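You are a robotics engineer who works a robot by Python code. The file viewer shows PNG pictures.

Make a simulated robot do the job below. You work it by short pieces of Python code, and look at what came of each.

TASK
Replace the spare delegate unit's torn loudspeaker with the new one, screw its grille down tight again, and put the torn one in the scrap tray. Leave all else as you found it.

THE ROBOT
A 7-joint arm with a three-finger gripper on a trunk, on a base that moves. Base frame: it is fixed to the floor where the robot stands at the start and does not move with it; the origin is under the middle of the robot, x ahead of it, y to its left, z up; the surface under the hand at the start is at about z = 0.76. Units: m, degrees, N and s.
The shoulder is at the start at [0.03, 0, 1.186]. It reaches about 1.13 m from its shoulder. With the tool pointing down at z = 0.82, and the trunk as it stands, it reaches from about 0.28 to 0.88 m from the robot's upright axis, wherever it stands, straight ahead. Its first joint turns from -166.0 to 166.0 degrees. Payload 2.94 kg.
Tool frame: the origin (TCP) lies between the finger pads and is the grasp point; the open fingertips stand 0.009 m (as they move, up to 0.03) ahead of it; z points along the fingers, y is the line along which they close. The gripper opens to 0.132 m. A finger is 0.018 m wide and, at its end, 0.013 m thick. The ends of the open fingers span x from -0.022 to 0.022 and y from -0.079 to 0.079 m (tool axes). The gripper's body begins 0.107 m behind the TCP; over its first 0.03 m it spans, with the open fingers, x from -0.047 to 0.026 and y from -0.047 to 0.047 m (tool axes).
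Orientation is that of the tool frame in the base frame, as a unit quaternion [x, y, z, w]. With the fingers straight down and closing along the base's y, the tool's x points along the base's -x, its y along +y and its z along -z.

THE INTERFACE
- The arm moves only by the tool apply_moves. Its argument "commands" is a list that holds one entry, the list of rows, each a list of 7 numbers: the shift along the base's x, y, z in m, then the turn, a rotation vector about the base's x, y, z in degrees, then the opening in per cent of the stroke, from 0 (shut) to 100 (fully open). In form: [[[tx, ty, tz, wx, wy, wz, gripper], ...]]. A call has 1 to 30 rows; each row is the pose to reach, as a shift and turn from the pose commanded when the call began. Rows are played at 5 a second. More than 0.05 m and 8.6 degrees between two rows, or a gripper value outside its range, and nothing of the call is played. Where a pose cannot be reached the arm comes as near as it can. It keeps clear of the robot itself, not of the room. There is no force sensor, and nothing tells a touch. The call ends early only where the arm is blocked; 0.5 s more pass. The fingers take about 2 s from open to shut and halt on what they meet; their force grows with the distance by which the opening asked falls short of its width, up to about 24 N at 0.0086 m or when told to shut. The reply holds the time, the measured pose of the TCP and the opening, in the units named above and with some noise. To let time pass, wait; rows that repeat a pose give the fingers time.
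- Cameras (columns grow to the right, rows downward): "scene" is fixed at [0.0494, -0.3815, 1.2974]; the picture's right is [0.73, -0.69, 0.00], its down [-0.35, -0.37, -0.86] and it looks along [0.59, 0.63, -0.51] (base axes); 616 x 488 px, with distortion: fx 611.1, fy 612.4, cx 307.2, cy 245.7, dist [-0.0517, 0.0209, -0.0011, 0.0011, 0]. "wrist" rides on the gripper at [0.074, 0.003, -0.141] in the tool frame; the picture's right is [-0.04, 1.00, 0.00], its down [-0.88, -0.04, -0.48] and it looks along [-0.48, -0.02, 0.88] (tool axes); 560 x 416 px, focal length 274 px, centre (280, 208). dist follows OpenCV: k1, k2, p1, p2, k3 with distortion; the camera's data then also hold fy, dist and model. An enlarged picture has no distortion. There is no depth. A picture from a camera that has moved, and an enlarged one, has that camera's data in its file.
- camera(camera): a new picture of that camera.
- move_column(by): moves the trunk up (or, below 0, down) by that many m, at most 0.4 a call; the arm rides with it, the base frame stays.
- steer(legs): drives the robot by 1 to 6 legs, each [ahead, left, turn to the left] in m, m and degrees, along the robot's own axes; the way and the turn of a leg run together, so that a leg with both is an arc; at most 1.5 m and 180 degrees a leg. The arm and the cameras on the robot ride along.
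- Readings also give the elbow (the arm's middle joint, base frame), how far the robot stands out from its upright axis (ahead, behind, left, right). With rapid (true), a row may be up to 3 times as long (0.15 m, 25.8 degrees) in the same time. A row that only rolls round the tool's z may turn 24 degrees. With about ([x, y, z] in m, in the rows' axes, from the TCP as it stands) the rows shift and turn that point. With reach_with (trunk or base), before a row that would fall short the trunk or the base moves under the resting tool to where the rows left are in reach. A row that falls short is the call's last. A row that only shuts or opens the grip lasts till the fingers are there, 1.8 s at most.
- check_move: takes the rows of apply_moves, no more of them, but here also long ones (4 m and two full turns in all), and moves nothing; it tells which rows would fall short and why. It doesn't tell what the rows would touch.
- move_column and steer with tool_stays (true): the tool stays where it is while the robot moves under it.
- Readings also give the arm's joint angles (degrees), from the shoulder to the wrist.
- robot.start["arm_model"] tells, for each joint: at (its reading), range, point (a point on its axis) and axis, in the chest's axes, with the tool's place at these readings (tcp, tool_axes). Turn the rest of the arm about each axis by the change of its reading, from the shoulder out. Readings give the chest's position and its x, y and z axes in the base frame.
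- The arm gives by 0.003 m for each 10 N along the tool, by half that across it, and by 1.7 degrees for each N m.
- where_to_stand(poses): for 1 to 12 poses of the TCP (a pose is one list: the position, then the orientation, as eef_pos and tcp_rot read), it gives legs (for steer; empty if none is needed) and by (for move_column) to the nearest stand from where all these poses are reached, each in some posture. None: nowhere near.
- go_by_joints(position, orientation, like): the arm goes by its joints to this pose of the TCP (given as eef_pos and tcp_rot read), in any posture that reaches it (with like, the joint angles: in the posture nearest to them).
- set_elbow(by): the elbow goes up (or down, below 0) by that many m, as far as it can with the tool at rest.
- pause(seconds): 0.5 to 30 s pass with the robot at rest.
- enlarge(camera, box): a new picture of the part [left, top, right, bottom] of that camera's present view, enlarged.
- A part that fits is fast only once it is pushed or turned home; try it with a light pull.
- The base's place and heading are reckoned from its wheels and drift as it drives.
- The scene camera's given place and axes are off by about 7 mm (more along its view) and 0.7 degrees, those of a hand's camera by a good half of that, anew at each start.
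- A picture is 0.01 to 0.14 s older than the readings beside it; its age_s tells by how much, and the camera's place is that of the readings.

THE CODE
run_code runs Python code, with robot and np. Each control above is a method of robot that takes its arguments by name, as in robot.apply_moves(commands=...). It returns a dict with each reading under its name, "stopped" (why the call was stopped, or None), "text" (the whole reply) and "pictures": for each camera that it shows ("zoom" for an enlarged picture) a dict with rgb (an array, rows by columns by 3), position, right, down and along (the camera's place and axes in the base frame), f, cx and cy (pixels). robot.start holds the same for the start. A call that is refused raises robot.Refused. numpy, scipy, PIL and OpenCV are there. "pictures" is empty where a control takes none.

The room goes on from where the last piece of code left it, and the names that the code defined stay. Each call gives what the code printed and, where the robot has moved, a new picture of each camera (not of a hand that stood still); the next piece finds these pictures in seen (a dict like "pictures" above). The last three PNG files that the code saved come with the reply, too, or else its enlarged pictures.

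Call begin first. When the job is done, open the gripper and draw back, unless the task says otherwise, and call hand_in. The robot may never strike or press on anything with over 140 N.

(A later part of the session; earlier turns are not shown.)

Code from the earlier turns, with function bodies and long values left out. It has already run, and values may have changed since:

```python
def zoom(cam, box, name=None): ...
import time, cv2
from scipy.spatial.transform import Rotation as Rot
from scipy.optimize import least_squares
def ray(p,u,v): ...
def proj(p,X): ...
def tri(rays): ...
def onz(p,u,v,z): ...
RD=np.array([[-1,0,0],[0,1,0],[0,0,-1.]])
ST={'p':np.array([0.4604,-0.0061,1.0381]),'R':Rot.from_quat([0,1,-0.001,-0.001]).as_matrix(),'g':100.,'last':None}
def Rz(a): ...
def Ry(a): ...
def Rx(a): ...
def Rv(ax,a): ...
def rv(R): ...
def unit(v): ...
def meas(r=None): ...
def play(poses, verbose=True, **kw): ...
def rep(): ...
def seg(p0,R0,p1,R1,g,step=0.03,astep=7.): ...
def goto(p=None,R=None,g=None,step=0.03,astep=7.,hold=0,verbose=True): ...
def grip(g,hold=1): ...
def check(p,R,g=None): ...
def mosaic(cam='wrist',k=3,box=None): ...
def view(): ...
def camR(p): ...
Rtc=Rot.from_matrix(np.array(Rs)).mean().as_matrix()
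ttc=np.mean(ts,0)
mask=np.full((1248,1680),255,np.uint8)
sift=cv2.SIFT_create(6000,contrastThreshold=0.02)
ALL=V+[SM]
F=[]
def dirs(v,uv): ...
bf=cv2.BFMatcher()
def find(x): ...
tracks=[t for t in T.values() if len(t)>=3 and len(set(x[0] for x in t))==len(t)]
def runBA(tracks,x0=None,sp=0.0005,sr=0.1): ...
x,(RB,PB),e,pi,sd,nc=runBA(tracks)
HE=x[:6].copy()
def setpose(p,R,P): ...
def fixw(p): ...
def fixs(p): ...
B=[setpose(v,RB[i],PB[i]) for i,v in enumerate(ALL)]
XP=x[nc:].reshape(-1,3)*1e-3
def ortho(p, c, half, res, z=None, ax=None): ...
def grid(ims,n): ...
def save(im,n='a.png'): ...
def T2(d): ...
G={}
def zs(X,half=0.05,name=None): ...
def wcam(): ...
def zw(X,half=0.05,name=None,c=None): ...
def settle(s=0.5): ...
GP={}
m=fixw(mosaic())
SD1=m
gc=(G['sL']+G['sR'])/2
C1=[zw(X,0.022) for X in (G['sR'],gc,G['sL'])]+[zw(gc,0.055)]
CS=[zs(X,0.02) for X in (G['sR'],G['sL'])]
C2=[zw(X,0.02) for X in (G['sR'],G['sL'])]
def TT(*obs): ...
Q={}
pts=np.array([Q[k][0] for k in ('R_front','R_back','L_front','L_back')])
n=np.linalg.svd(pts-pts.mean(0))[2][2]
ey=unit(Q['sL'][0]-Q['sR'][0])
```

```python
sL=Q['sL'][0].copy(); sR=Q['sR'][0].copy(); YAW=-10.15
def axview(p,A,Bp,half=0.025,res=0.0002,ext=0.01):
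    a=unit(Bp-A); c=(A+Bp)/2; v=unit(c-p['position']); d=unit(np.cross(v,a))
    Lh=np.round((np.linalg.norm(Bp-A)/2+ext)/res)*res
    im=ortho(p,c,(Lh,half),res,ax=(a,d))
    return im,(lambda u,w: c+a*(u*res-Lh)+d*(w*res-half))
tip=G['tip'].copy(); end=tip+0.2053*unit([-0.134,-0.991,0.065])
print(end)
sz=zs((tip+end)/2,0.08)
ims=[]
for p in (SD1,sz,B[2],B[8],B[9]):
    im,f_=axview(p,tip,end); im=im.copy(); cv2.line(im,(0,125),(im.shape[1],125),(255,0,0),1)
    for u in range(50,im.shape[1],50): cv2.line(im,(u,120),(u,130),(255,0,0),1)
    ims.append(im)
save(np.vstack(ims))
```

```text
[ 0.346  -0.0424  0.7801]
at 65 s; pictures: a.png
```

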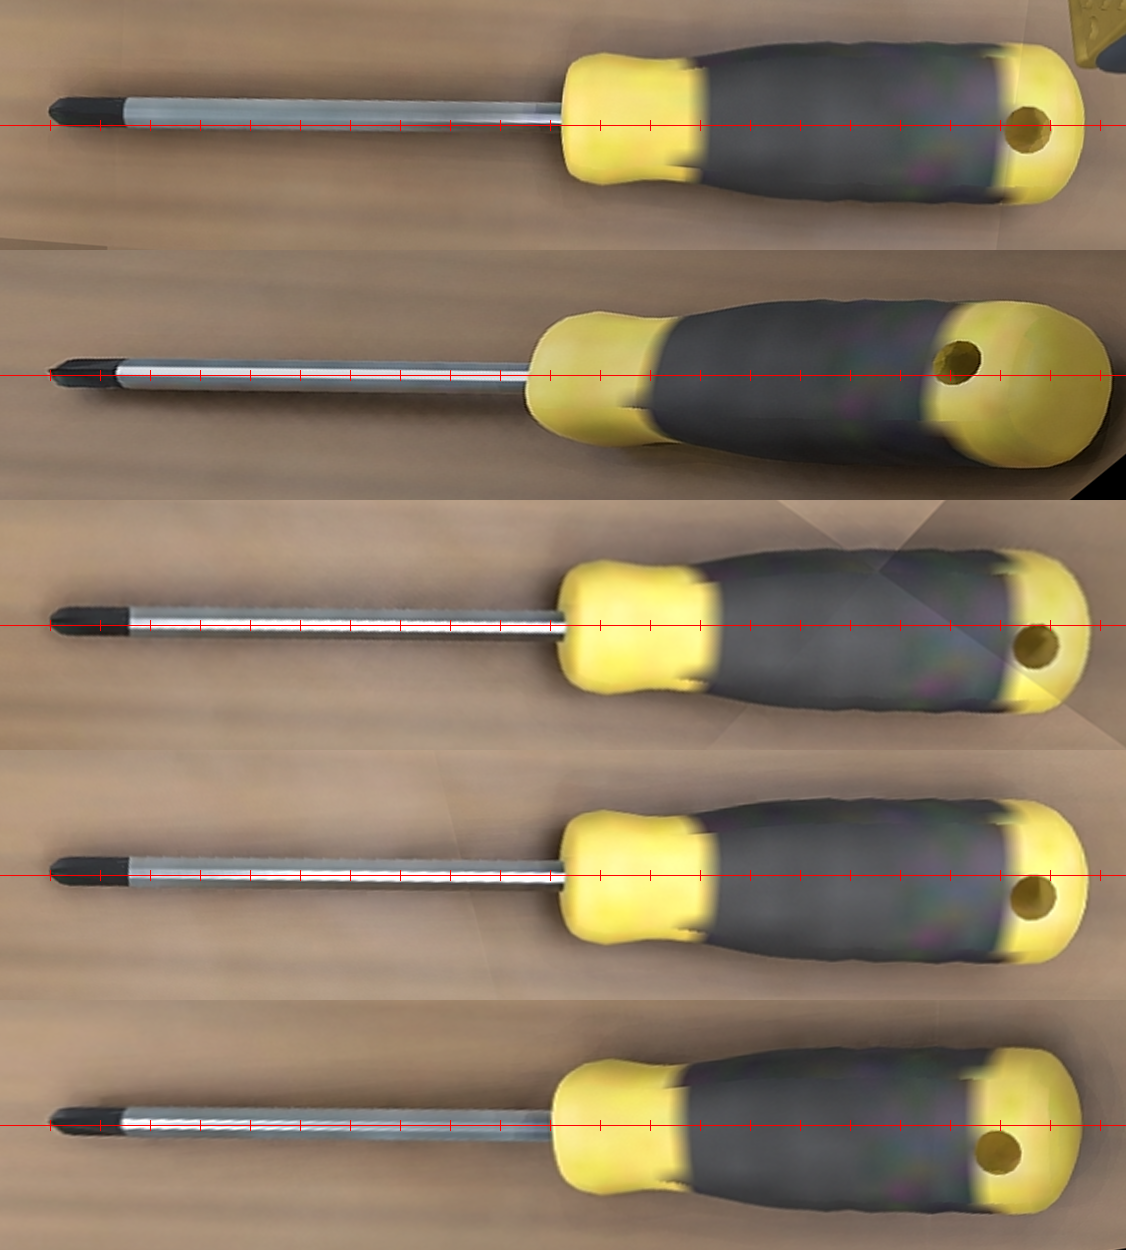

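```python
good=np.array([np.max(e[pi==n])<1.0 for n in range(len(tracks))])
MD=[];MI=[]
kd={}
for i in range(len(ALL)):
    for a,pt in enumerate(F[i][0]): kd[(i,)+tuple(np.round(pt,1))]=a
for n,t in enumerate(tracks):
    if good[n]:
        for o in t: MD.append(F[o[0]][1][kd[o]]); MI.append(n)
MD=np.array(MD); MI=np.array(MI)
def locate(p,mask_=None,verbose=True):
    g=cv2.cvtColor(p['rgb'],cv2.COLOR_RGB2GRAY); k,d=sift.detectAndCompute(g,mask_)
    uv=np.array([q.pt for q in k])+0.25; mm=bf.match(d,MD)
    mm=[m for m in mm if m.distance<250]; a=np.array([m.queryIdx for m in mm]); X=XP[MI[[m.trainIdx for m in mm]]]
    ok=np.linalg.norm(proj(p,X)-uv[a],axis=1)<p['f']*0.03; X=X[ok]; u=uv[a][ok]
    def mk(z): return setpose(p,Rot.from_rotvec(np.radians(z[3:])).as_matrix()@camR(p),p['position']+z[:3]*1e-3)
    s=least_squares(lambda z:np.r_[(proj(mk(z),X)-u).ravel()/0.5,z[:3]/3,z[3:]/0.5],np.zeros(6),loss='soft_l1')
    s=least_squares(lambda z:np.r_[(proj(mk(z),X)-u).ravel()/0.5,z[:3]/3,z[3:]/0.5],s.x,loss='cauchy')
    er=np.linalg.norm(proj(mk(s.x),X)-u,axis=1)
    if verbose: print('locate',len(X),(er<1).sum(),s.x.round(2),np.median(er))
    return mk(s.x)
SD1b=locate(SD1,mask)
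m=fixw(mosaic()); locate(m,mask); rep()
for i in range(3):
    goto(ST['p']+[0,0,0.004*(-1)**i]); settle(); rep(); m=fixw(mosaic()); mb=locate(m,mask); print(m['position'],mb['position'])
```

```text
locate 111 101 [-2.01 -0.29 -0.34  0.03 -0.03  0.07] 0.23887205558110794
locate 229 207 [-0.2   0.61 -0.54 -0.03 -0.16  0.06] 0.2634257492498522
t 64.7 pos [ 0.4509 -0.0483  0.9502] err mm [0.9 1.7 0.2] rot err [-0.11  0.01  0.13] open 0.1315 q [6.8, 20.9, 3.8, 131.2, -0.2, 23.8, 3.3]
t 65.9 pos [ 0.449  -0.0503  0.9551] err mm [-1.  -0.3  1.1] rot err [0.   0.   0.13] open 0.1315 q [7.0, 20.4, 3.6, 131.1, 0.1, 24.6, 2.8]
t 66.4 pos [ 0.449  -0.0502  0.9551] err mm [-1.  -0.2  1.1] rot err [0.   0.   0.13] open 0.1315 q [7.0, 20.4, 3.6, 131.1, 0.1, 24.6, 2.8]
locate 234 210 [-0.57  1.15  0.68 -0.04  0.   -0.04] 0.3101142217388302
[ 0.3757 -0.0388  1.0951] [ 0.3751 -0.0377  1.0958]
t 67.0 pos [ 0.4506 -0.0499  0.9527] err mm [0.6 0.1 2.7] rot err [0.   0.   0.13] open 0.1315 q [7.0, 20.7, 3.8, 131.1, 0.0, 24.1, 2.9]
t 67.5 pos [ 0.4505 -0.05    0.953 ] err mm [0.5 0.  3. ] rot err [0.   0.   0.13] open 0.1315 q [7.0, 20.7, 3.8, 131.1, 0.1, 24.1, 2.9]
locate 229 206 [ 0.37 -0.6  -0.96 -0.1  -0.03 -0.01] 0.25412433172151294
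[ 0.3743 -0.0365  1.0934] [ 0.3747 -0.0371  1.0924]
t 68.1 pos [ 0.4497 -0.0504  0.9551] err mm [-0.3 -0.4  1.1] rot err [-0.01 -0.11  0.13] open 0.1315 q [7.1, 20.3, 3.7, 131.2, 0.1, 24.5, 2.8]
t 68.6 pos [ 0.4498 -0.0503  0.955 ] err mm [-0.2 -0.3  1. ] rot err [0.   0.   0.13] open 0.1315 q [7.0, 20.3, 3.7, 131.2, 0.1, 24.6, 2.8]
locate 244 224 [-0.53  0.73 -1.11 -0.   -0.03 -0.01] 0.26192372019586985
[ 0.3746 -0.0384  1.0969] [ 0.3741 -0.0377  1.0958]
at 69 s; pictures: scene, wrist, 296_zoom.png, 297_zoom.png, 298_zoom.png
```

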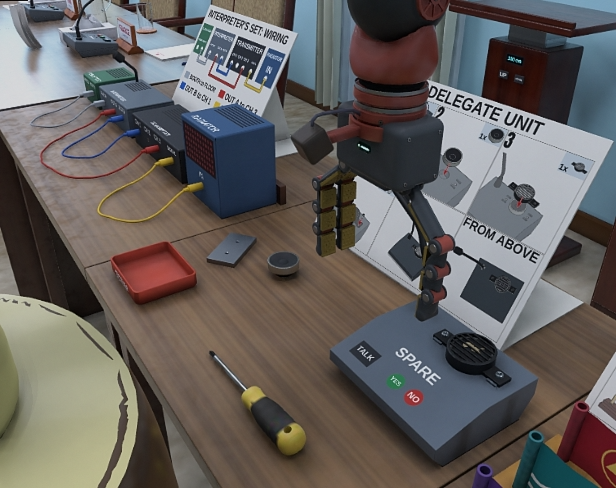

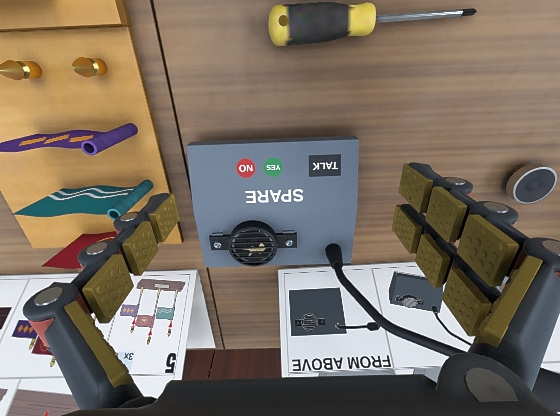

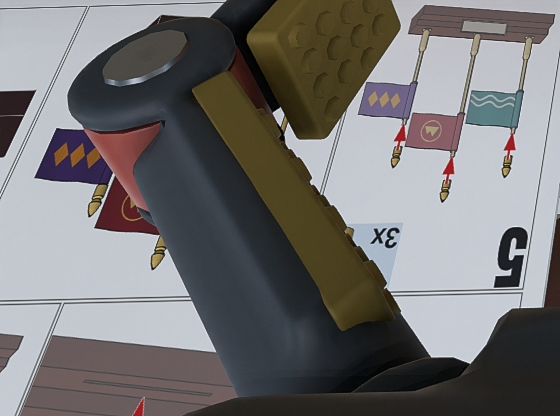

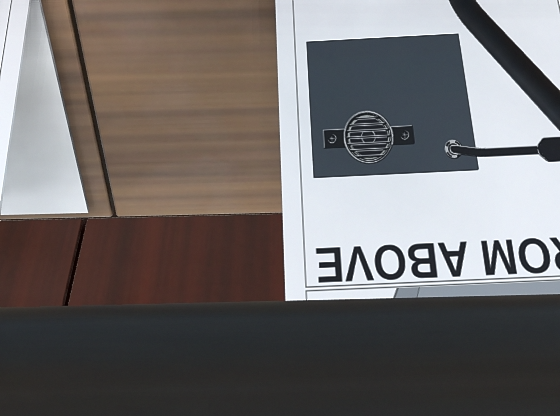

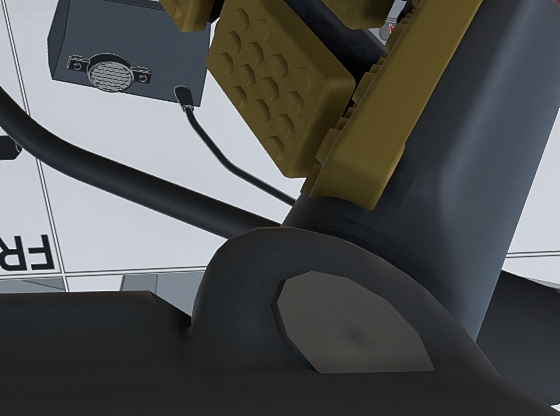

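```python
ST['p']=ST['p']+np.array([-0.0006,0,0.0010])
def bp(im):
    g=cv2.cvtColor(im,cv2.COLOR_RGB2GRAY).astype(np.float32); g=cv2.GaussianBlur(g,(0,0),1.5)-cv2.GaussianBlur(g,(0,0),8); return (g-g.mean())/g.std()
for c in ([0.44,0.14],[0.42,0.23],[0.32,0.10]):
  for i,j in ((12,1),(12,11),(12,9)):
    zz=np.arange(0.755,0.769,0.0005); s=[(bp(ortho(B[i],c+[z],0.022,0.0004))*bp(ortho(B[j],c+[z],0.022,0.0004))).mean() for z in zz]
    print(c,i,j,zz[np.argmax(s)].round(4),round(max(s),2))
tip=np.array([0.3734,0.1606,0.7664]); dax=unit(tip-np.array([0.3457,-0.0432,0.7795])); print(dax)
ya=np.degrees(np.arctan2(dax[1],dax[0])); print(ya)
def Rt(b,yaw=None): # tool tilted by b toward the driver's original tip direction
    return Rz(ya if yaw is None else yaw)@Ry(-b)@RD
gp=tip-dax*0.170; print(gp)
print(check(gp+[0,0,0.02],Rt(18)))
for b,p in ((-85,[0.42,0.17,0.92]),(-60,[0.42,0.17,0.92]),(-20,[0.42,0.17,0.94])): print(check(p,Rt(b)))
```

```text
[0.44, 0.14] 12 1 0.761 0.98
[0.44, 0.14] 12 11 0.761 0.96
[0.44, 0.14] 12 9 0.761 0.98
[0.42, 0.23] 12 1 0.761 0.67
[0.42, 0.23] 12 11 0.761 0.7
[0.42, 0.23] 12 9 0.761 0.69
[0.32, 0.1] 12 1 0.755 0.12
[0.32, 0.1] 12 11 0.7605 0.24
[0.32, 0.1] 12 9 0.7585 0.17
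[ 0.1344  0.9889 -0.0636]
82.25992683893334
[ 0.3506 -0.0075  0.7772]
every row is in reach
every row is in reach
every row is in reach
every row is in reach
at 69 s; pictures: scene, wrist
```

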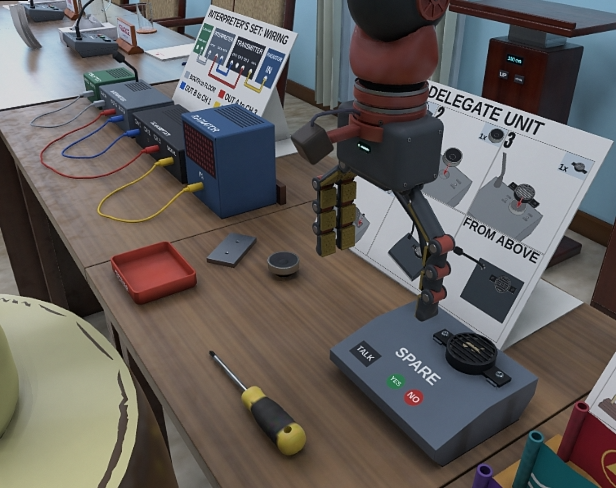

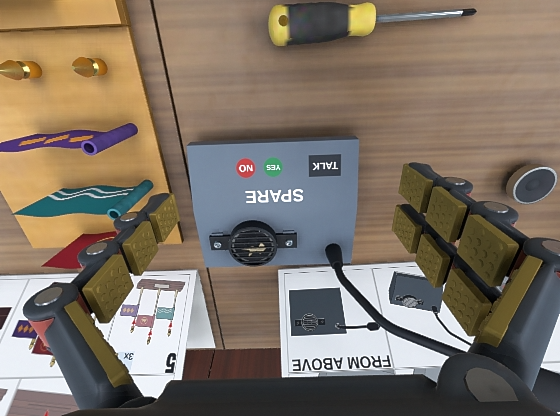

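```python
ZT=0.761
p,w,(tp,tR),op=GP[22]
X,e_=TT((p,(260,924-488)),(w,(335,520-416))); print(tR.T@(X-tp),e_)
X,e_=TT((p,(350,903-488)),(w,(244,562-416))); print(tR.T@(X-tp),e_)
Rg=Rt(15); pg=gp-0.0212*Rg[:,2]; print(pg)
goto([0.38,0.0,0.92],Rt(0),g=45)
goto(pg+[0,0,0.045],Rg); settle(); rep()
a=zs(gp+[0,0,0.02],0.06,'a.png'); b=zw(gp,0.06,'b.png')
```

```text
[0.0203 0.0169 0.0292] [0.0001, 0.0001]
[ 0.007  -0.0137  0.0297] [0.0008, 0.0008]
[ 0.3498 -0.0129  0.7977]
t 71.8 pos [0.3786 0.0003 0.9198] err mm [-1.4  0.3 -0.2] rot err [0.09 0.08 0.04] open 0.0599 q [0.2, 16.2, 10.2, 138.6, 0.1, 15.0, -82.6]
t 72.9 pos [ 0.3502 -0.0135  0.8421] err mm [ 0.4 -0.6 -0.6] rot err [ 0.08  0.14 -0.17] open 0.0599 q [15.1, 9.1, 37.4, 126.4, 60.0, 17.4, -156.2]
t 73.4 pos [ 0.3504 -0.0134  0.8418] err mm [ 0.6 -0.5 -0.9] rot err [-0.09  0.15 -0.17] open 0.0599 q [15.0, 9.1, 37.4, 126.4, 59.9, 17.2, -156.1]
at 73 s; pictures: scene, wrist, a.png, b.png
```

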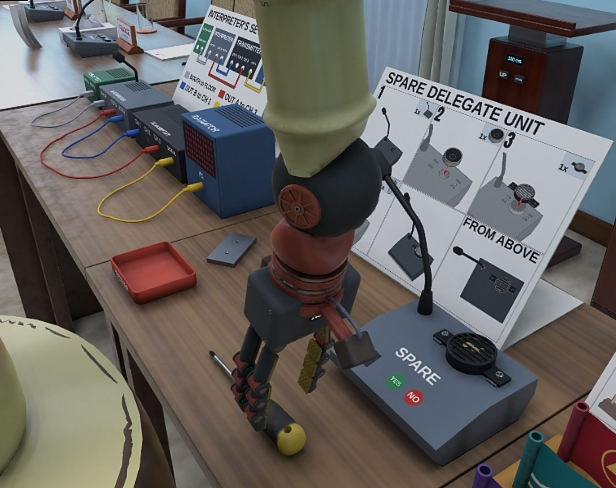

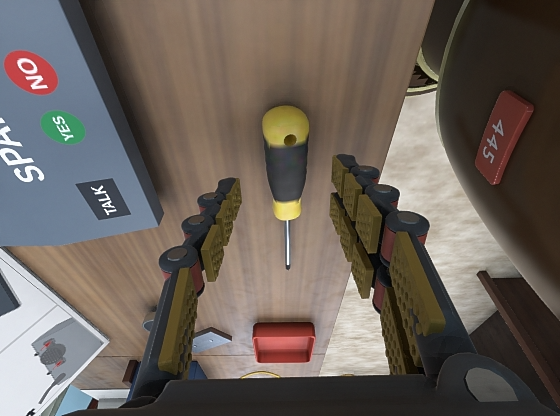

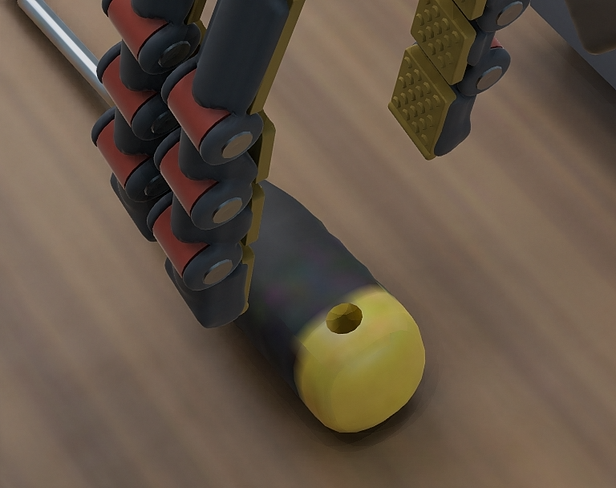

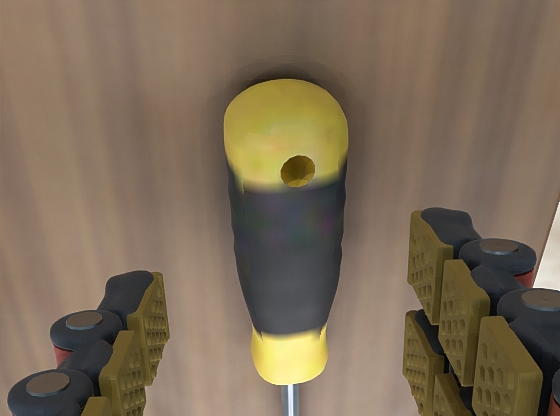

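```python
print(check(pg,Rg))
goto(pg+[0,0,0.008],step=0.015); goto(pg,step=0.004); settle(); rep()
grip(28); grip(20,2); settle(); rep()
a=zs(gp+[0,0,0.01],0.05,'a.png'); b=zw(gp,0.06,'b.png')
```

```text
every row is in reach
t 74.5 pos [ 0.3489 -0.0133  0.8057] err mm [-0.9 -0.4  0. ] rot err [-0.09  0.15 -0.17] open 0.0599 q [15.1, 8.1, 48.0, 119.0, 66.4, 16.3, -163.0]
t 75.4 pos [ 0.3504 -0.0131  0.7971] err mm [ 0.6 -0.2 -0.6] rot err [-0.09  0.15 -0.17] open 0.0599 q [15.0, 8.0, 50.2, 117.3, 67.6, 16.1, -164.2]
t 75.9 pos [ 0.3502 -0.0131  0.7972] err mm [ 0.4 -0.2 -0.5] rot err [-0.09  0.15 -0.17] open 0.0599 q [15.0, 7.9, 50.2, 117.3, 67.6, 16.1, -164.1]
t 76.9 pos [ 0.3505 -0.0136  0.797 ] err mm [ 0.7 -0.7 -0.7] rot err [ 0.    0.22 -0.16] open 0.037 q [15.1, 8.1, 50.0, 117.3, 67.4, 16.1, -164.0]
t 78.4 pos [ 0.3505 -0.0135  0.797 ] err mm [ 0.7 -0.6 -0.7] rot err [0.01 0.36 0.02] open 0.0335 q [15.1, 8.8, 49.3, 117.5, 66.7, 16.3, -163.5]
t 78.9 pos [ 0.3506 -0.0136  0.797 ] err mm [ 0.8 -0.7 -0.7] rot err [0.01 0.36 0.02] open 0.0335 q [15.2, 8.8, 49.3, 117.5, 66.7, 16.3, -163.5]
at 79 s; pictures: scene, wrist, a.png, b.png
```

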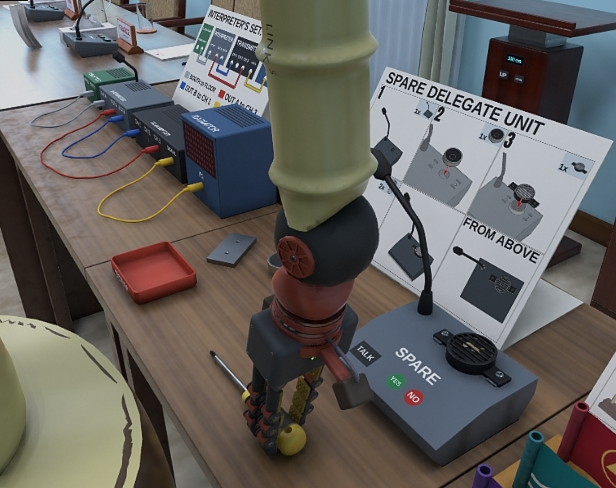

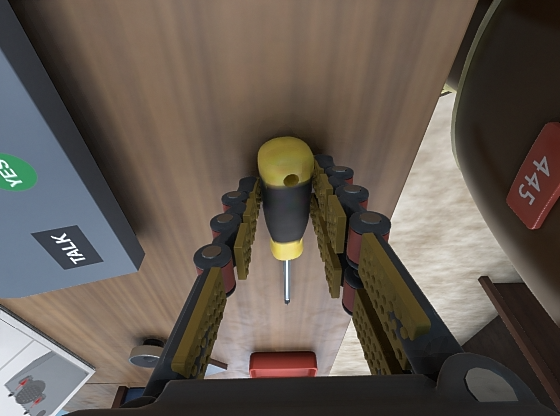

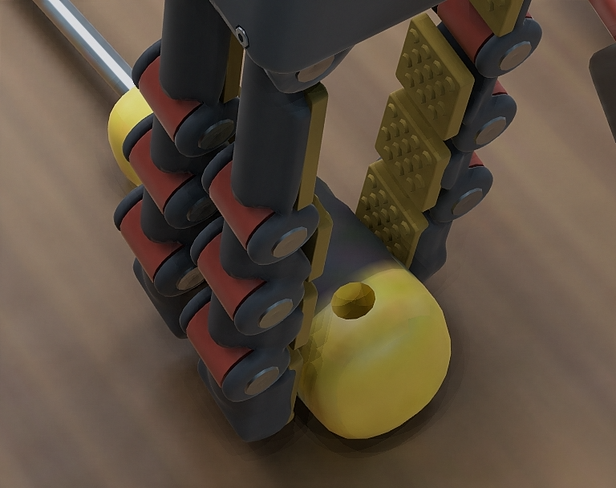

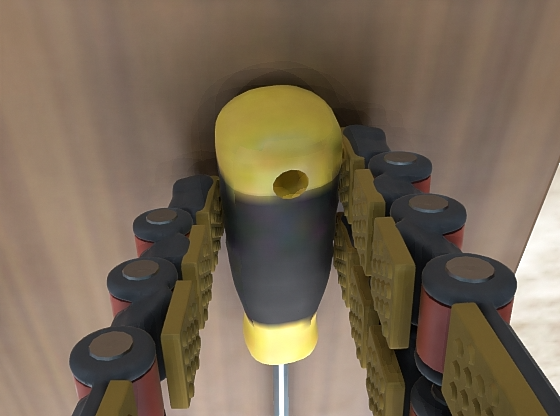

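```python
TIP0=tip.copy(); DAX0=dax.copy(); PG0=pg.copy()
tipT=Rg.T@(tip-pg); axT=Rg.T@dax; print(tipT,axT)
goto(pg+[0,0,0.03],step=0.008)
goto([0.40,0.08,0.90],Rt(5))
goto([0.42,0.17,0.99],Rt(-30))
goto([0.42,0.19,0.98],Rt(-78)); settle(); rep()
def wcmd(p):
    """wrist picture with the pose taken from the commanded pose"""
    R=ST['R']@Rtc; P=ST['p']+ST['R']@ttc
    return setpose(p,R@Rot.from_rotvec(np.radians(HE[3:])).as_matrix(),P+R@(HE[:3]*1e-3))
tw=ST['p']+ST['R']@tipT; aw=ST['R']@axT; print(tw,aw)
a=zs(tw-aw*0.1,0.12,'a.png')
```

```text
[-0.1611  0.      0.0755] [-0.9475 -0.      0.3197]
t 80.4 pos [ 0.3489 -0.0131  0.8276] err mm [-0.9 -0.2 -0.1] rot err [ 0.08  0.14 -0.17] open 0.0335 q [15.2, 7.9, 42.7, 123.0, 61.5, 17.2, -158.1]
t 81.8 pos [0.3982 0.0798 0.8992] err mm [-1.8 -0.2 -0.8] rot err [-0.1   0.35 -0.04] open 0.0335 q [-8.5, 21.7, 3.5, 139.1, 19.0, 15.1, -92.0]
t 83.4 pos [0.4202 0.1684 0.9905] err mm [ 0.2 -1.6  0.5] rot err [-0.08 -0.22 -0.  ] open 0.0335 q [-36.5, 28.6, -4.3, 122.0, -25.1, 58.0, -27.6]
t 85.4 pos [0.42   0.1907 0.9802] err mm [0.  0.7 0.2] rot err [ 0.02 -0.02 -0.27] open 0.0335 q [-46.5, 55.1, -1.5, 99.4, -35.2, 99.9, -15.3]
t 85.9 pos [0.4197 0.1894 0.9797] err mm [-0.3 -0.6 -0.3] rot err [-0.04 -0.09 -0.11] open 0.0335 q [-46.5, 55.2, -1.6, 99.3, -35.2, 99.9, -15.3]
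[0.4146 0.15   0.8067] [-0.0156 -0.1147 -0.9933]
at 86 s; pictures: scene, wrist, a.png
```

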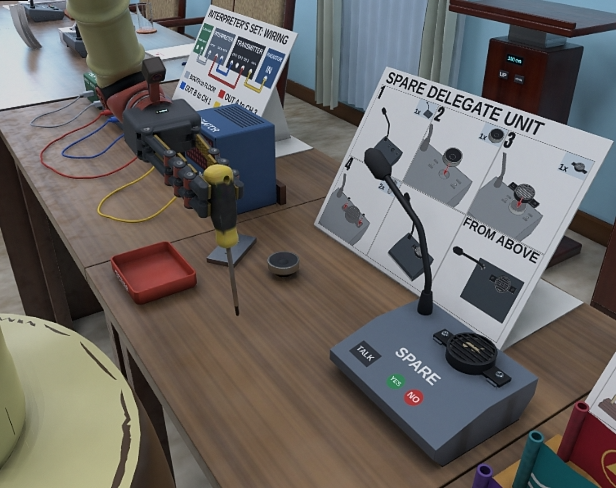

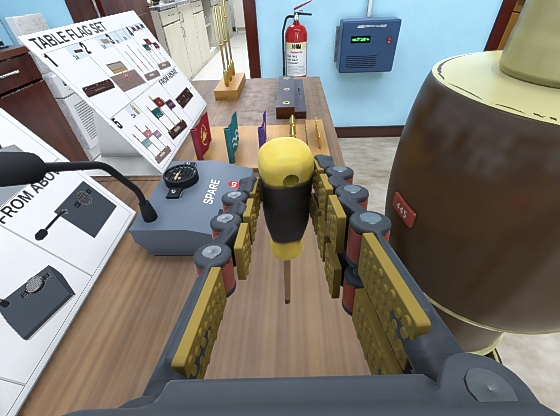

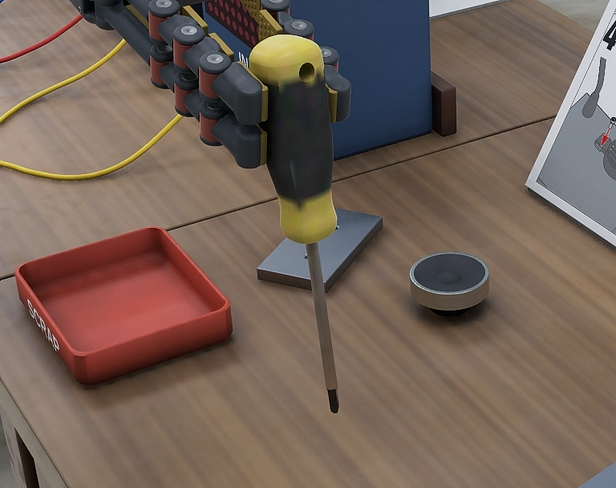

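```python
print(onz(B[12],667,657,ZT))
def measure_tip(show=True,tipT_=None,half=0.012):
    tw=ST['p']+ST['R']@(tipT if tipT_ is None else tipT_)
    w0=wcmd(robot.camera(camera='wrist')['pictures']['wrist'])
    w=wcmd(zw(tw,half,c=w0)); s=zs(tw,half)
    return w,s,tw
def mark(p,X,col=(255,0,0),r=8,im=None):
    im=p['rgb'].copy() if im is None else im
    for u,v in proj(p,X)-0.5:
        u,v=int(round(u)),int(round(v))
        for a,b in ((1,0),(-1,0),(0,1),(0,-1)): cv2.line(im,(u+a*3,v+b*3),(u+a*(3+r),v+b*(3+r)),col,1)
    return im
def side(*ims):
    h=max(i.shape[0] for i in ims); return np.hstack([np.pad(i,((0,h-i.shape[0]),(0,0),(0,0))) for i in ims])
R1=Rt(-85); Tt=np.array([0.41,0.13,ZT])
goto(Tt+[0,0,0.01]-R1@tipT,R1,step=0.015); settle(); rep()
w,s,tw=measure_tip(); save(side(mark(w,tw),mark(s,tw))); print(proj(w,tw),proj(s,tw),tw)
```

```text
[0.6118 0.4554 0.761 ]
t 87.0 pos [0.4184 0.1909 0.9381] err mm [0.2 0.2 0. ] rot err [ 0.13  0.17 -0.23] open 0.0335 q [-47.0, 62.7, 0.0, 94.2, -36.1, 103.5, -13.4]
t 87.5 pos [0.4182 0.191  0.9382] err mm [-0.   0.3  0.1] rot err [ 0.18  0.1  -0.06] open 0.0335 q [-47.0, 62.7, 0.0, 94.2, -36.1, 103.5, -13.4]
[[282.9594 211.9509]] [[312.0474 245.4276]] [0.41  0.13  0.771]
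at 87 s; pictures: scene, wrist, a.png
```

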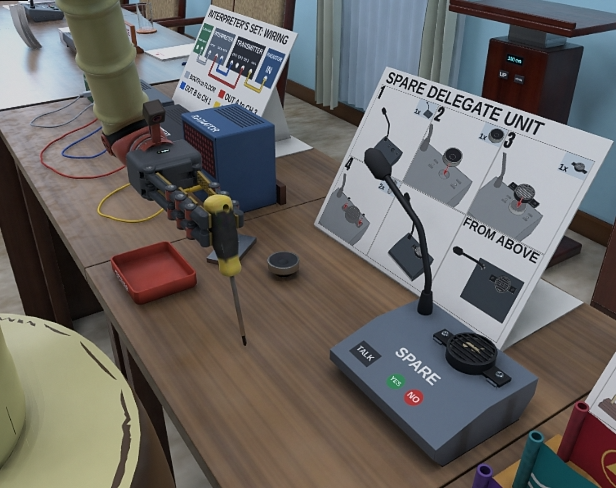

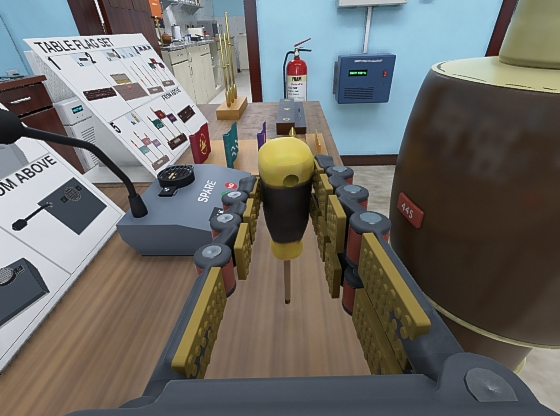

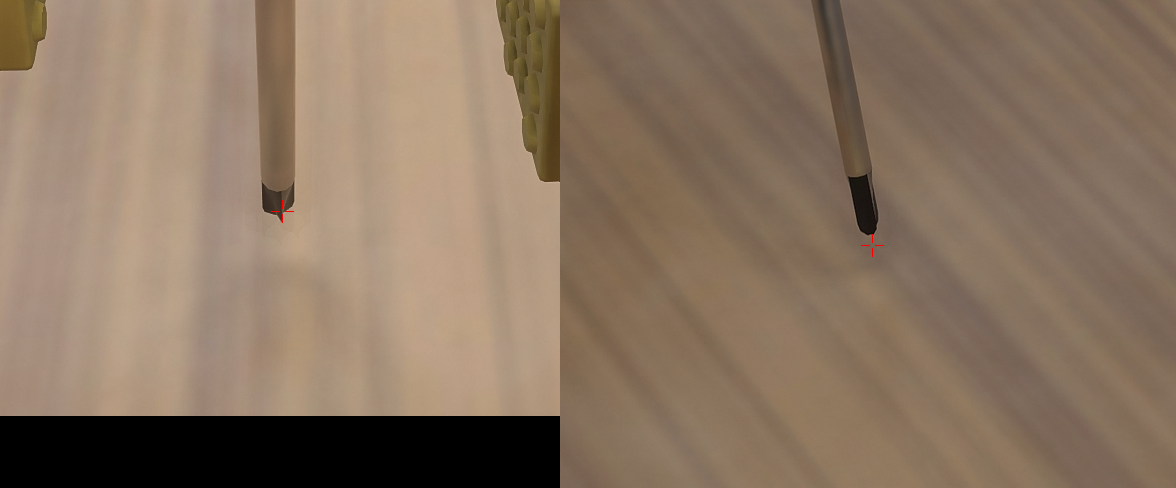

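```python
X,e_=TT((w,(278,210)),(s,(308,234))); print(X,e_)
cT=np.array([0,0,0.0212]); 
hd=np.array([np.cos(np.radians(ya)),np.sin(np.radians(ya)),0])
def adir(phi): return hd*np.sin(np.radians(phi))+np.array([0,0,-np.cos(np.radians(phi))])
Lp=0.1685
def pivpose(b,phi,press): 
    R=Rt(b); return Tt-Lp*adir(phi)-[0,0,press]-R@cT, R
print(pivpose(-85,-13.6,0)[0], ST['p'])
goto(*pivpose(-85,-13.6,0.0005),step=0.004)
def pivot(b0,b1,f0,f1,press=0.001,da=2.5):
    n=int(np.ceil(abs(b1-b0)/da))
    return play([pivpose(b0+(b1-b0)*k/n,f0+(f1-f0)*k/n,press)+(ST['g'],) for k in range(1,n+1)])
pivot(-85,-65,-13.6,-18); settle(); rep()
a=zs(Tt+[0,0.02,0.1],0.11,'a.png'); print(proj(a,Tt))
```

```text
[0.4107 0.1314 0.7733] [0.0005, 0.0005]
[0.4182 0.1902 0.9266] [0.4182 0.1907 0.9381]
t 88.3 pos [0.4175 0.1896 0.9273] err mm [-0.7 -0.6  1.2] rot err [ 0.01  0.17 -0.12] open 0.0335 q [-47.0, 63.9, 0.4, 93.3, -36.0, 103.0, -13.0]
t 90.8 pos [0.4198 0.2012 0.9301] err mm [0.2 0.6 0.9] rot err [-0.1   0.02 -0.25] open 0.0319 q [-46.2, 53.1, 0.2, 100.0, -32.1, 87.1, -15.1]
t 91.3 pos [0.4198 0.2012 0.9301] err mm [0.2 0.6 0.9] rot err [-0.07 -0.08 -0.09] open 0.0319 q [-46.2, 53.1, 0.2, 100.0, -32.1, 87.1, -15.1]
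[[349.2899 434.7146]]
at 91 s; pictures: scene, wrist, a.png
```

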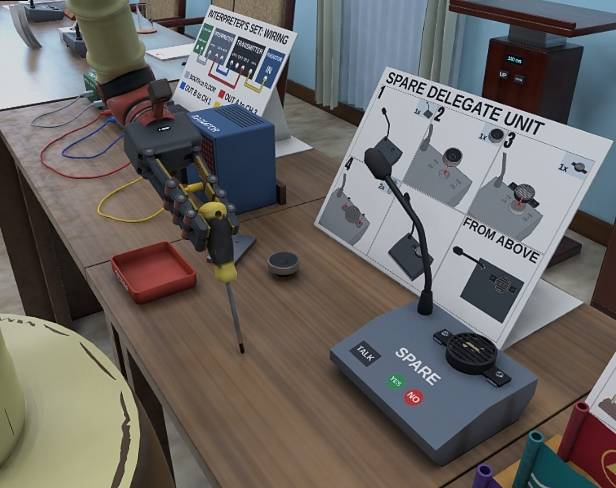

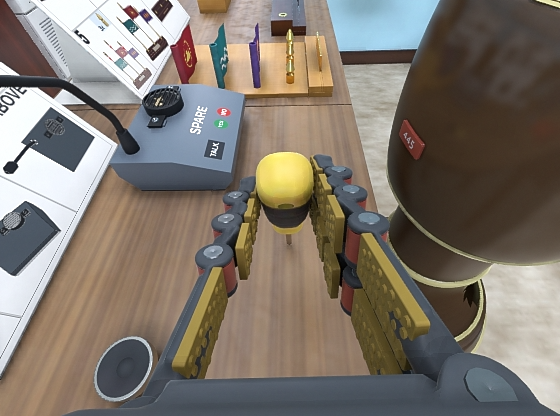

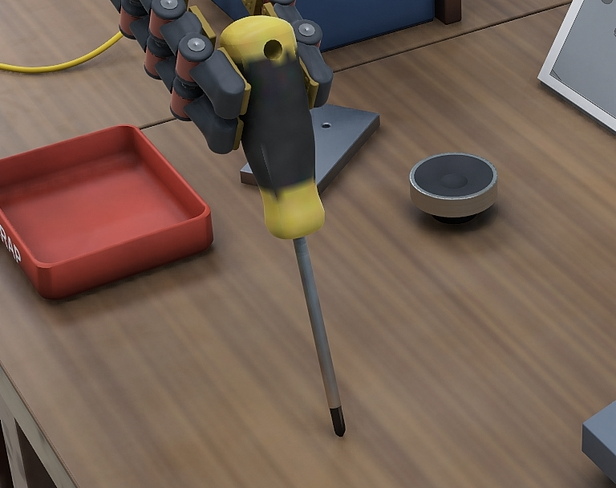

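```python
pivot(-65,-40,-18,-20); settle(); rep()
a=zs(Tt+[0,0.03,0.11],0.12,'a.png'); print(proj(a,Tt))
b=wcmd(zw(ST['p']+ST['R']@[0,0,0.03],0.06,'b.png'))
```

```text
t 93.7 pos [0.4182 0.1995 0.9352] err mm [-1.4 -1.1  0.6] rot err [-0.11 -0.05 -0.  ] open 0.0319 q [-42.0, 38.2, 1.0, 111.8, -27.4, 64.1, -20.2]
t 94.2 pos [0.4185 0.1999 0.935 ] err mm [-1.1 -0.7  0.4] rot err [-0.03  0.02 -0.03] open 0.0319 q [-41.9, 38.2, 0.9, 111.8, -27.4, 64.1, -20.2]
[[360.4055 444.8756]]
at 94 s; pictures: scene, wrist, a.png, b.png
```

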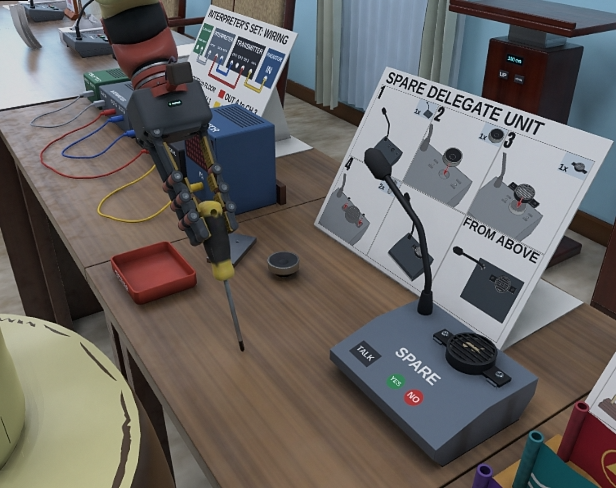

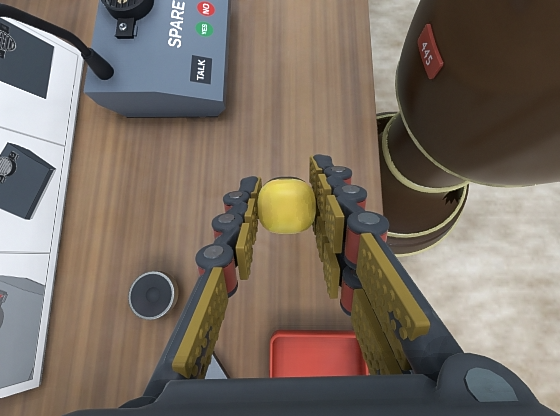

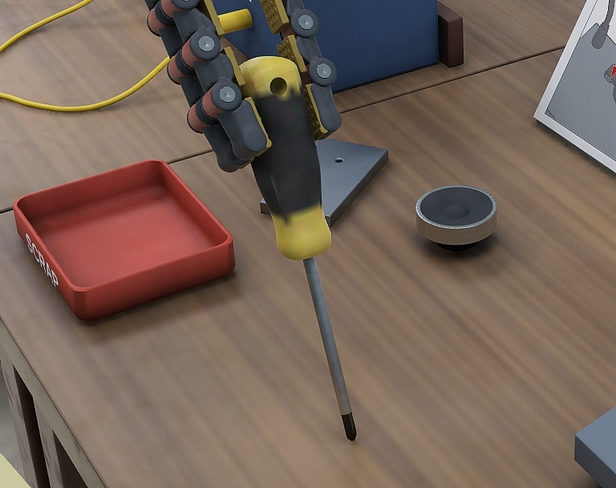

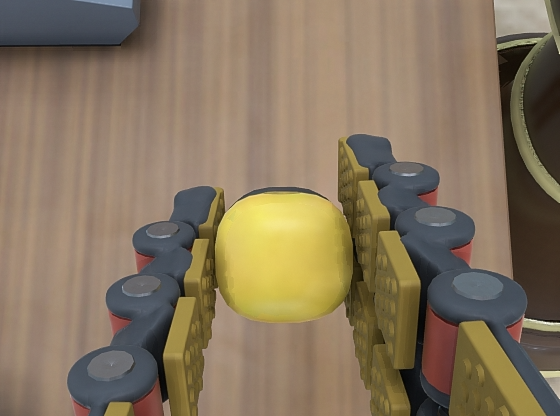

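```python
pivot(-40,-21,-20,-20); settle(); rep()
goto(ST['p']+[0,0,0.02],step=0.01)
goto([0.40,0.05,0.99],Rt(0,-43)); settle(); rep()
def driver_views(A_T,B_T,half=0.022,res=0.0002):
    A=ST['p']+ST['R']@A_T; Bq=ST['p']+ST['R']@B_T
    s=zs((A+Bq)/2,0.1); w=wcmd(zw(A*0.35+Bq*0.65,0.05)); out=[]
    for p in (s,w):
        im,f_=axview(p,A,Bq,half,res); im=im.copy(); h=im.shape[0]//2
        for u in range(50,im.shape[1],50): cv2.line(im,(u,h-3),(u,h+3),(255,0,0),1); cv2.line(im,(u-8,h),(u+8,h),(255,0,0),1)
        out.append((im,f_,p))
    return out
o=driver_views(np.array([0,0,0.19]),np.array([0,0,-0.015]))
save(np.vstack([k[0] for k in o])); save(side(o[0][2]['rgb'],o[1][2]['rgb']),'b.png')
```

```text
t 96.2 pos [0.4185 0.1956 0.9397] err mm [-0.3  1.   1.6] rot err [-0.15  0.12 -0.11] open 0.0319 q [-35.7, 28.2, 2.0, 120.8, -21.2, 45.8, -29.3]
t 96.7 pos [0.4187 0.1944 0.939 ] err mm [-0.1 -0.2  0.9] rot err [ 0.1   0.04 -0.02] open 0.0319 q [-35.8, 28.0, 2.0, 120.9, -21.3, 45.6, -29.2]
t 97.6 pos [0.4187 0.1947 0.9582] err mm [-0.1  0.1  0.1] rot err [ 0.1   0.18 -0.13] open 0.0319 q [-35.7, 26.2, 1.3, 121.1, -20.3, 47.9, -30.7]
t 102.6 pos [0.3991 0.0493 0.9895] err mm [-0.9 -0.7 -0.5] rot err [-0.08 -0.21  0.29] open 0.0319 q [-7.5, 7.0, 6.2, 135.8, -0.1, 30.6, 50.4]
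t 103.1 pos [0.3989 0.0492 0.9896] err mm [-1.1 -0.8 -0.4] rot err [-0.08 -0.21  0.29] open 0.0319 q [-7.5, 7.0, 6.2, 135.8, -0.1, 30.6, 50.4]
at 103 s; pictures: scene, wrist, a.png, b.png
```

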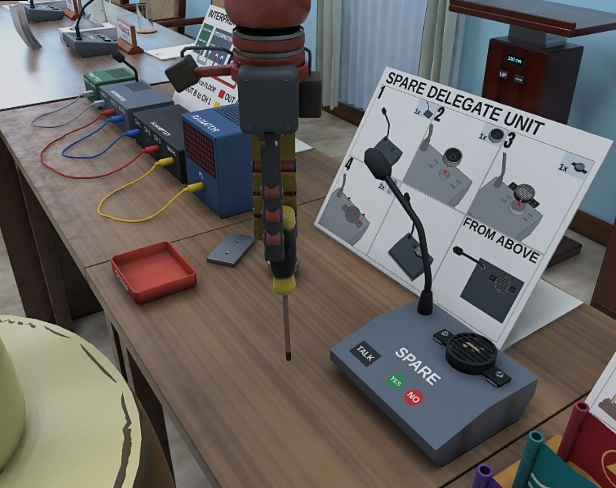

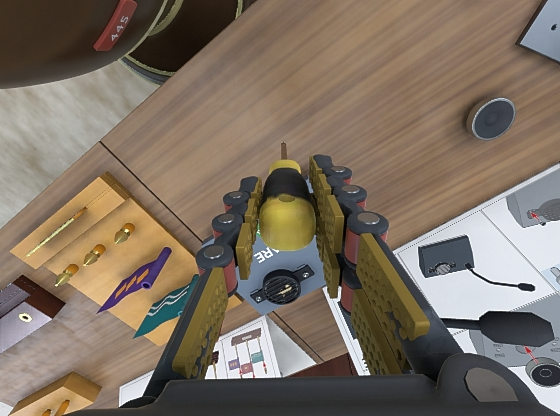

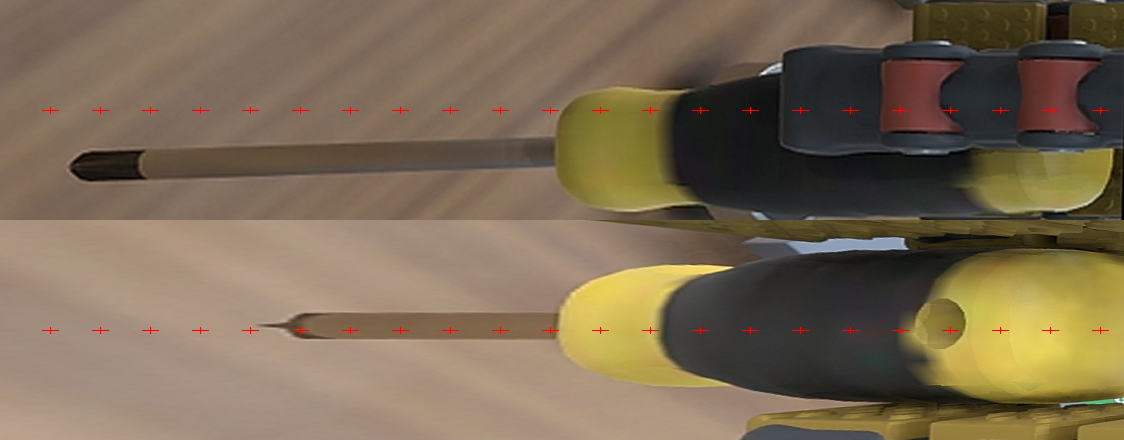

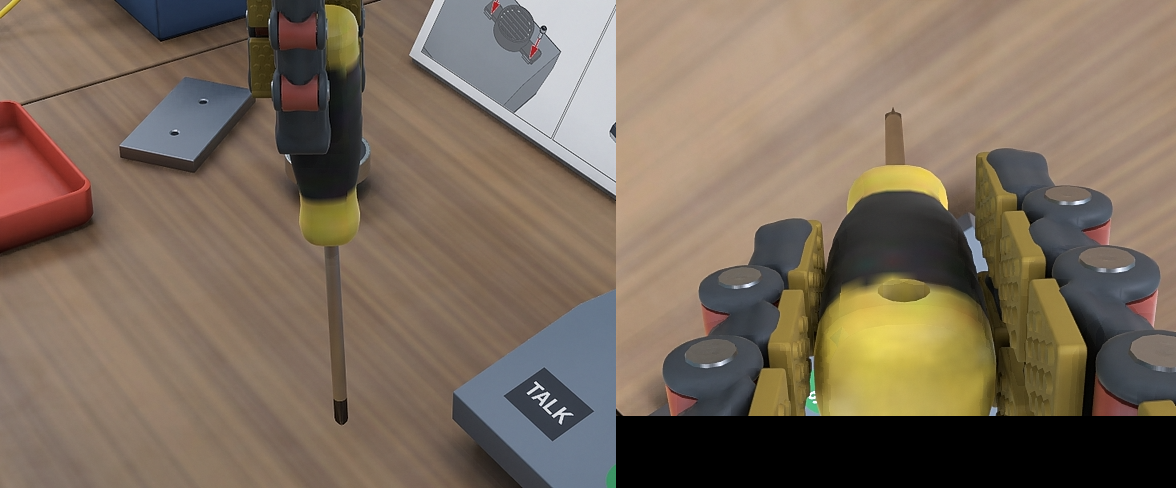

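```python
def pp(b,phi,cT_,L,press=0.001):
    R=Rt(b); return Tt-L*adir(phi)-[0,0,press]-R@cT_, R
c1=np.array([-0.0063,0,0.012]); L1=0.174
p,R=pp(13.3,15,c1,L1,0)
goto(p+[0,0,0.025],R); goto(p+[0,0,0.004],step=0.008); goto(p-[0,0,0.0005],step=0.003); settle()
a0=zs(Tt,0.02); print(proj(a0,Tt))
grip(22.8,2); settle()
play([pp(b,15,c1,L1,0.001)+(ST['g'],) for b in np.linspace(13.3,-6,9)]); settle()
a1=zs(Tt+[0,-0.02,0.11],0.12); print(proj(a1,Tt))
save(side(mark(a0,Tt),mark(a1,Tt)))
```

```text
t 107.2 pos [0.4024 0.0762 0.9656] err mm [-0.3 -0.4  1.3] rot err [-0.1   0.07  0.15] open 0.0319 q [-2.3, 2.1, 21.0, 129.6, 28.9, 28.0, -105.8]
t 108.2 pos [0.4024 0.076  0.9429] err mm [-0.3 -0.6 -0.4] rot err [-0.11  0.1  -0.08] open 0.0319 q [-2.1, 3.7, 23.6, 128.6, 32.1, 25.3, -109.4]
t 108.9 pos [0.4031 0.0749 0.9387] err mm [ 0.4 -1.7 -0.1] rot err [-0.1   0.09 -0.01] open 0.0319 q [-2.0, 3.9, 24.2, 128.2, 32.9, 24.9, -110.4]
[[311.3624 247.6311]]
t 110.2 pos [0.4022 0.0763 0.9401] err mm [-0.5 -0.3  1.3] rot err [-0.02  0.18 -0.07] open 0.0319 q [-2.2, 3.9, 24.1, 128.3, 32.6, 24.9, -109.9]
t 113.0 pos [0.4027 0.0811 0.9426] err mm [-0.6  0.7  1.9] rot err [ 0.26  0.3  -0.07] open 0.0319 q [-15.6, 8.9, 17.7, 127.8, -11.0, 28.3, -56.8]
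[[296.6642 395.1925]]
at 113 s; pictures: scene, wrist, a.png
```

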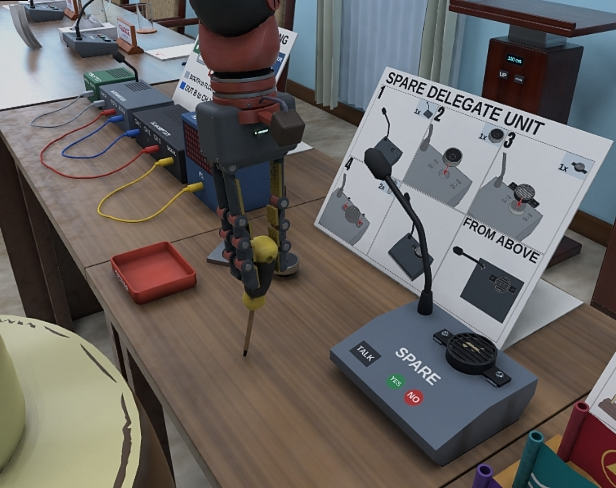

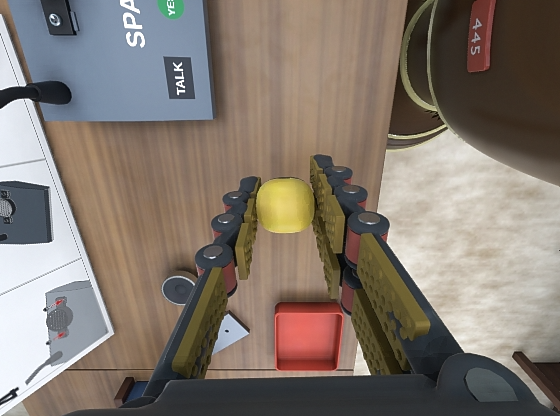

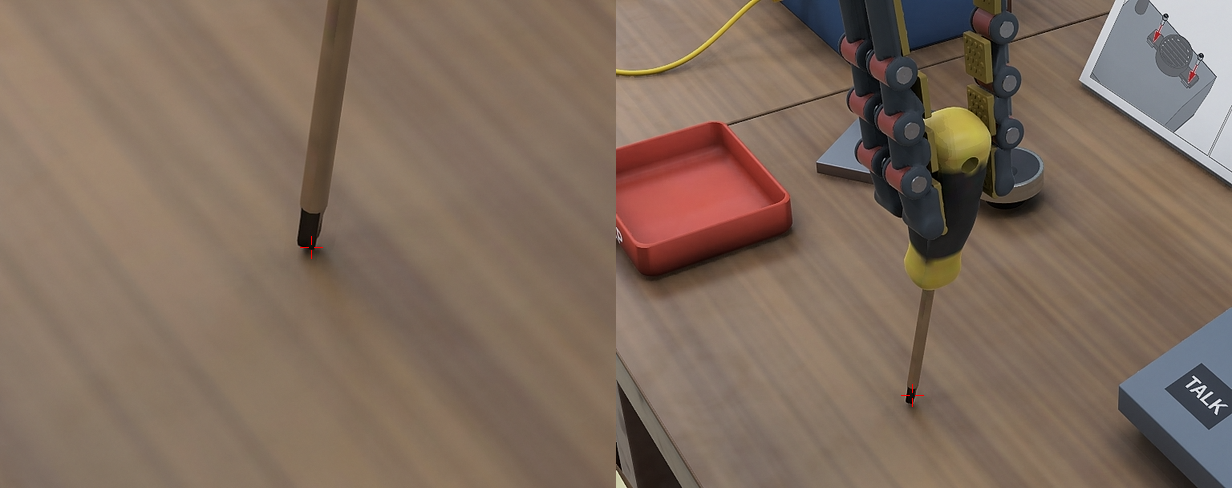

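```python
Tt2=onz(a1,910-616,403,ZT); print(Tt2)
cw=ST['p']+ST['R']@c1; ad=unit(Tt2-cw); print(ad, np.degrees(np.arcsin(ad@hd)))
ad=adir(np.degrees(np.arcsin(ad@hd)))
for k in range(4):
    goto(ST['p']+ad*0.0055,step=0.0015)
    if abs(meas()[0][2]-ST['p'][2])>0.009: break
settle(); rep()
a1=zs(Tt+[0,-0.02,0.11],0.12); print(onz(a1,*proj(a1,Tt2)[0],ZT))
save(mark(a1,Tt2))
```

```text
[0.405 0.126 0.761]
[ 0.0063  0.2363 -0.9717] 13.591618746330129
t 114.6 pos [0.4029 0.0811 0.9392] err mm [-0.5 -0.6  3.9] rot err [-0.08  0.16 -0.14] open 0.0319 q [-15.9, 9.3, 18.0, 127.5, -11.5, 28.0, -55.9]
t 115.7 pos [0.4022 0.0823 0.933 ] err mm [-1.4 -0.7  3. ] rot err [-0.08  0.16 -0.14] open 0.0315 q [-16.2, 9.9, 18.5, 127.2, -11.7, 27.3, -55.4]
t 117.0 pos [0.4029 0.084  0.9255] err mm [-0.9 -0.3  0.9] rot err [-0.08  0.16 -0.14] open 0.0315 q [-16.3, 10.5, 18.9, 127.0, -12.0, 26.5, -55.0]
t 118.1 pos [0.4045 0.0843 0.9211] err mm [ 0.5 -1.2  1.8] rot err [-0.08  0.33 -0.08] open 0.0313 q [-16.4, 11.1, 19.3, 126.7, -12.4, 26.0, -54.5]
t 118.6 pos [0.4045 0.0843 0.9208] err mm [ 0.5 -1.2  1.5] rot err [0.09 0.32 0.01] open 0.0313 q [-16.4, 11.1, 19.3, 126.7, -12.3, 25.9, -54.7]
[0.405 0.126 0.761]
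at 119 s; pictures: scene, wrist, a.png
```

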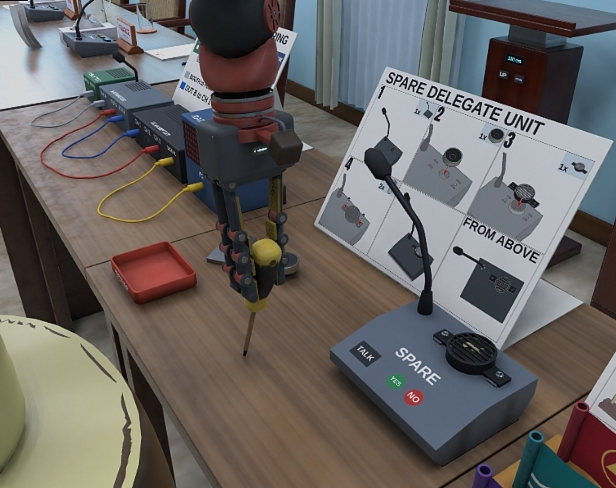

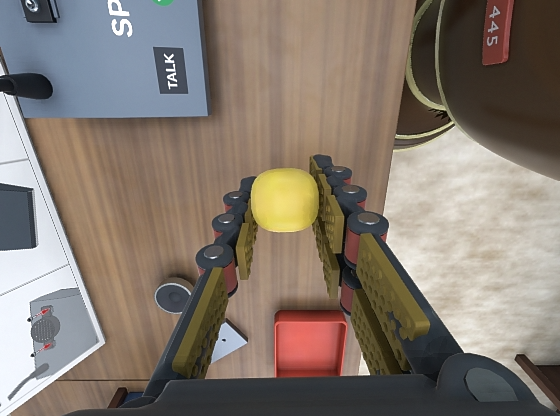

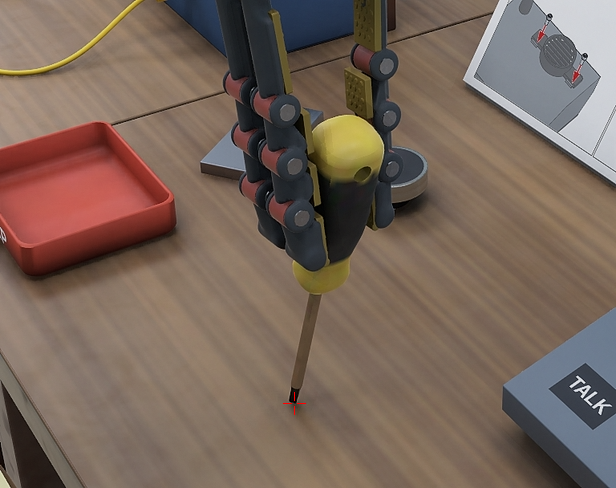

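```python
grip(20,2)
goto(ST['p']+[0,0,0.02],step=0.01)
goto([0.40,0.05,0.97],Rt(0,-43)); settle(); rep()
def axpt(x0,al,z): return np.array([x0-np.tan(np.radians(al))*z,0,z])
o=driver_views(axpt(-0.002,20,0.16),axpt(-0.002,20,-0.03),half=0.03)
save(o[0][0]); save(o[0][2]['rgb'],'b.png')
```

```text
t 119.6 pos [0.4041 0.0848 0.9208] err mm [ 0.1 -0.7  1.5] rot err [-0.07  0.33  0.01] open 0.0313 q [-16.4, 11.1, 19.3, 126.7, -12.2, 26.1, -54.7]
t 120.6 pos [0.4035 0.0862 0.94  ] err mm [-0.5  0.7  0.7] rot err [-0.07  0.33  0.01] open 0.0313 q [-16.5, 9.1, 18.1, 127.3, -11.3, 28.6, -55.7]
t 124.6 pos [0.3996 0.0502 0.9713] err mm [-0.4  0.2  1.3] rot err [-0.13 -0.32  0.18] open 0.0313 q [-7.6, 1.6, 19.8, 128.9, -0.3, 29.2, 50.6]
t 125.1 pos [0.4    0.0507 0.9712] err mm [0.  0.7 1.2] rot err [-0.19 -0.17  0.18] open 0.0313 q [-7.6, 1.7, 19.8, 128.8, -0.3, 29.3, 50.8]
at 125 s; pictures: scene, wrist, a.png, b.png
```

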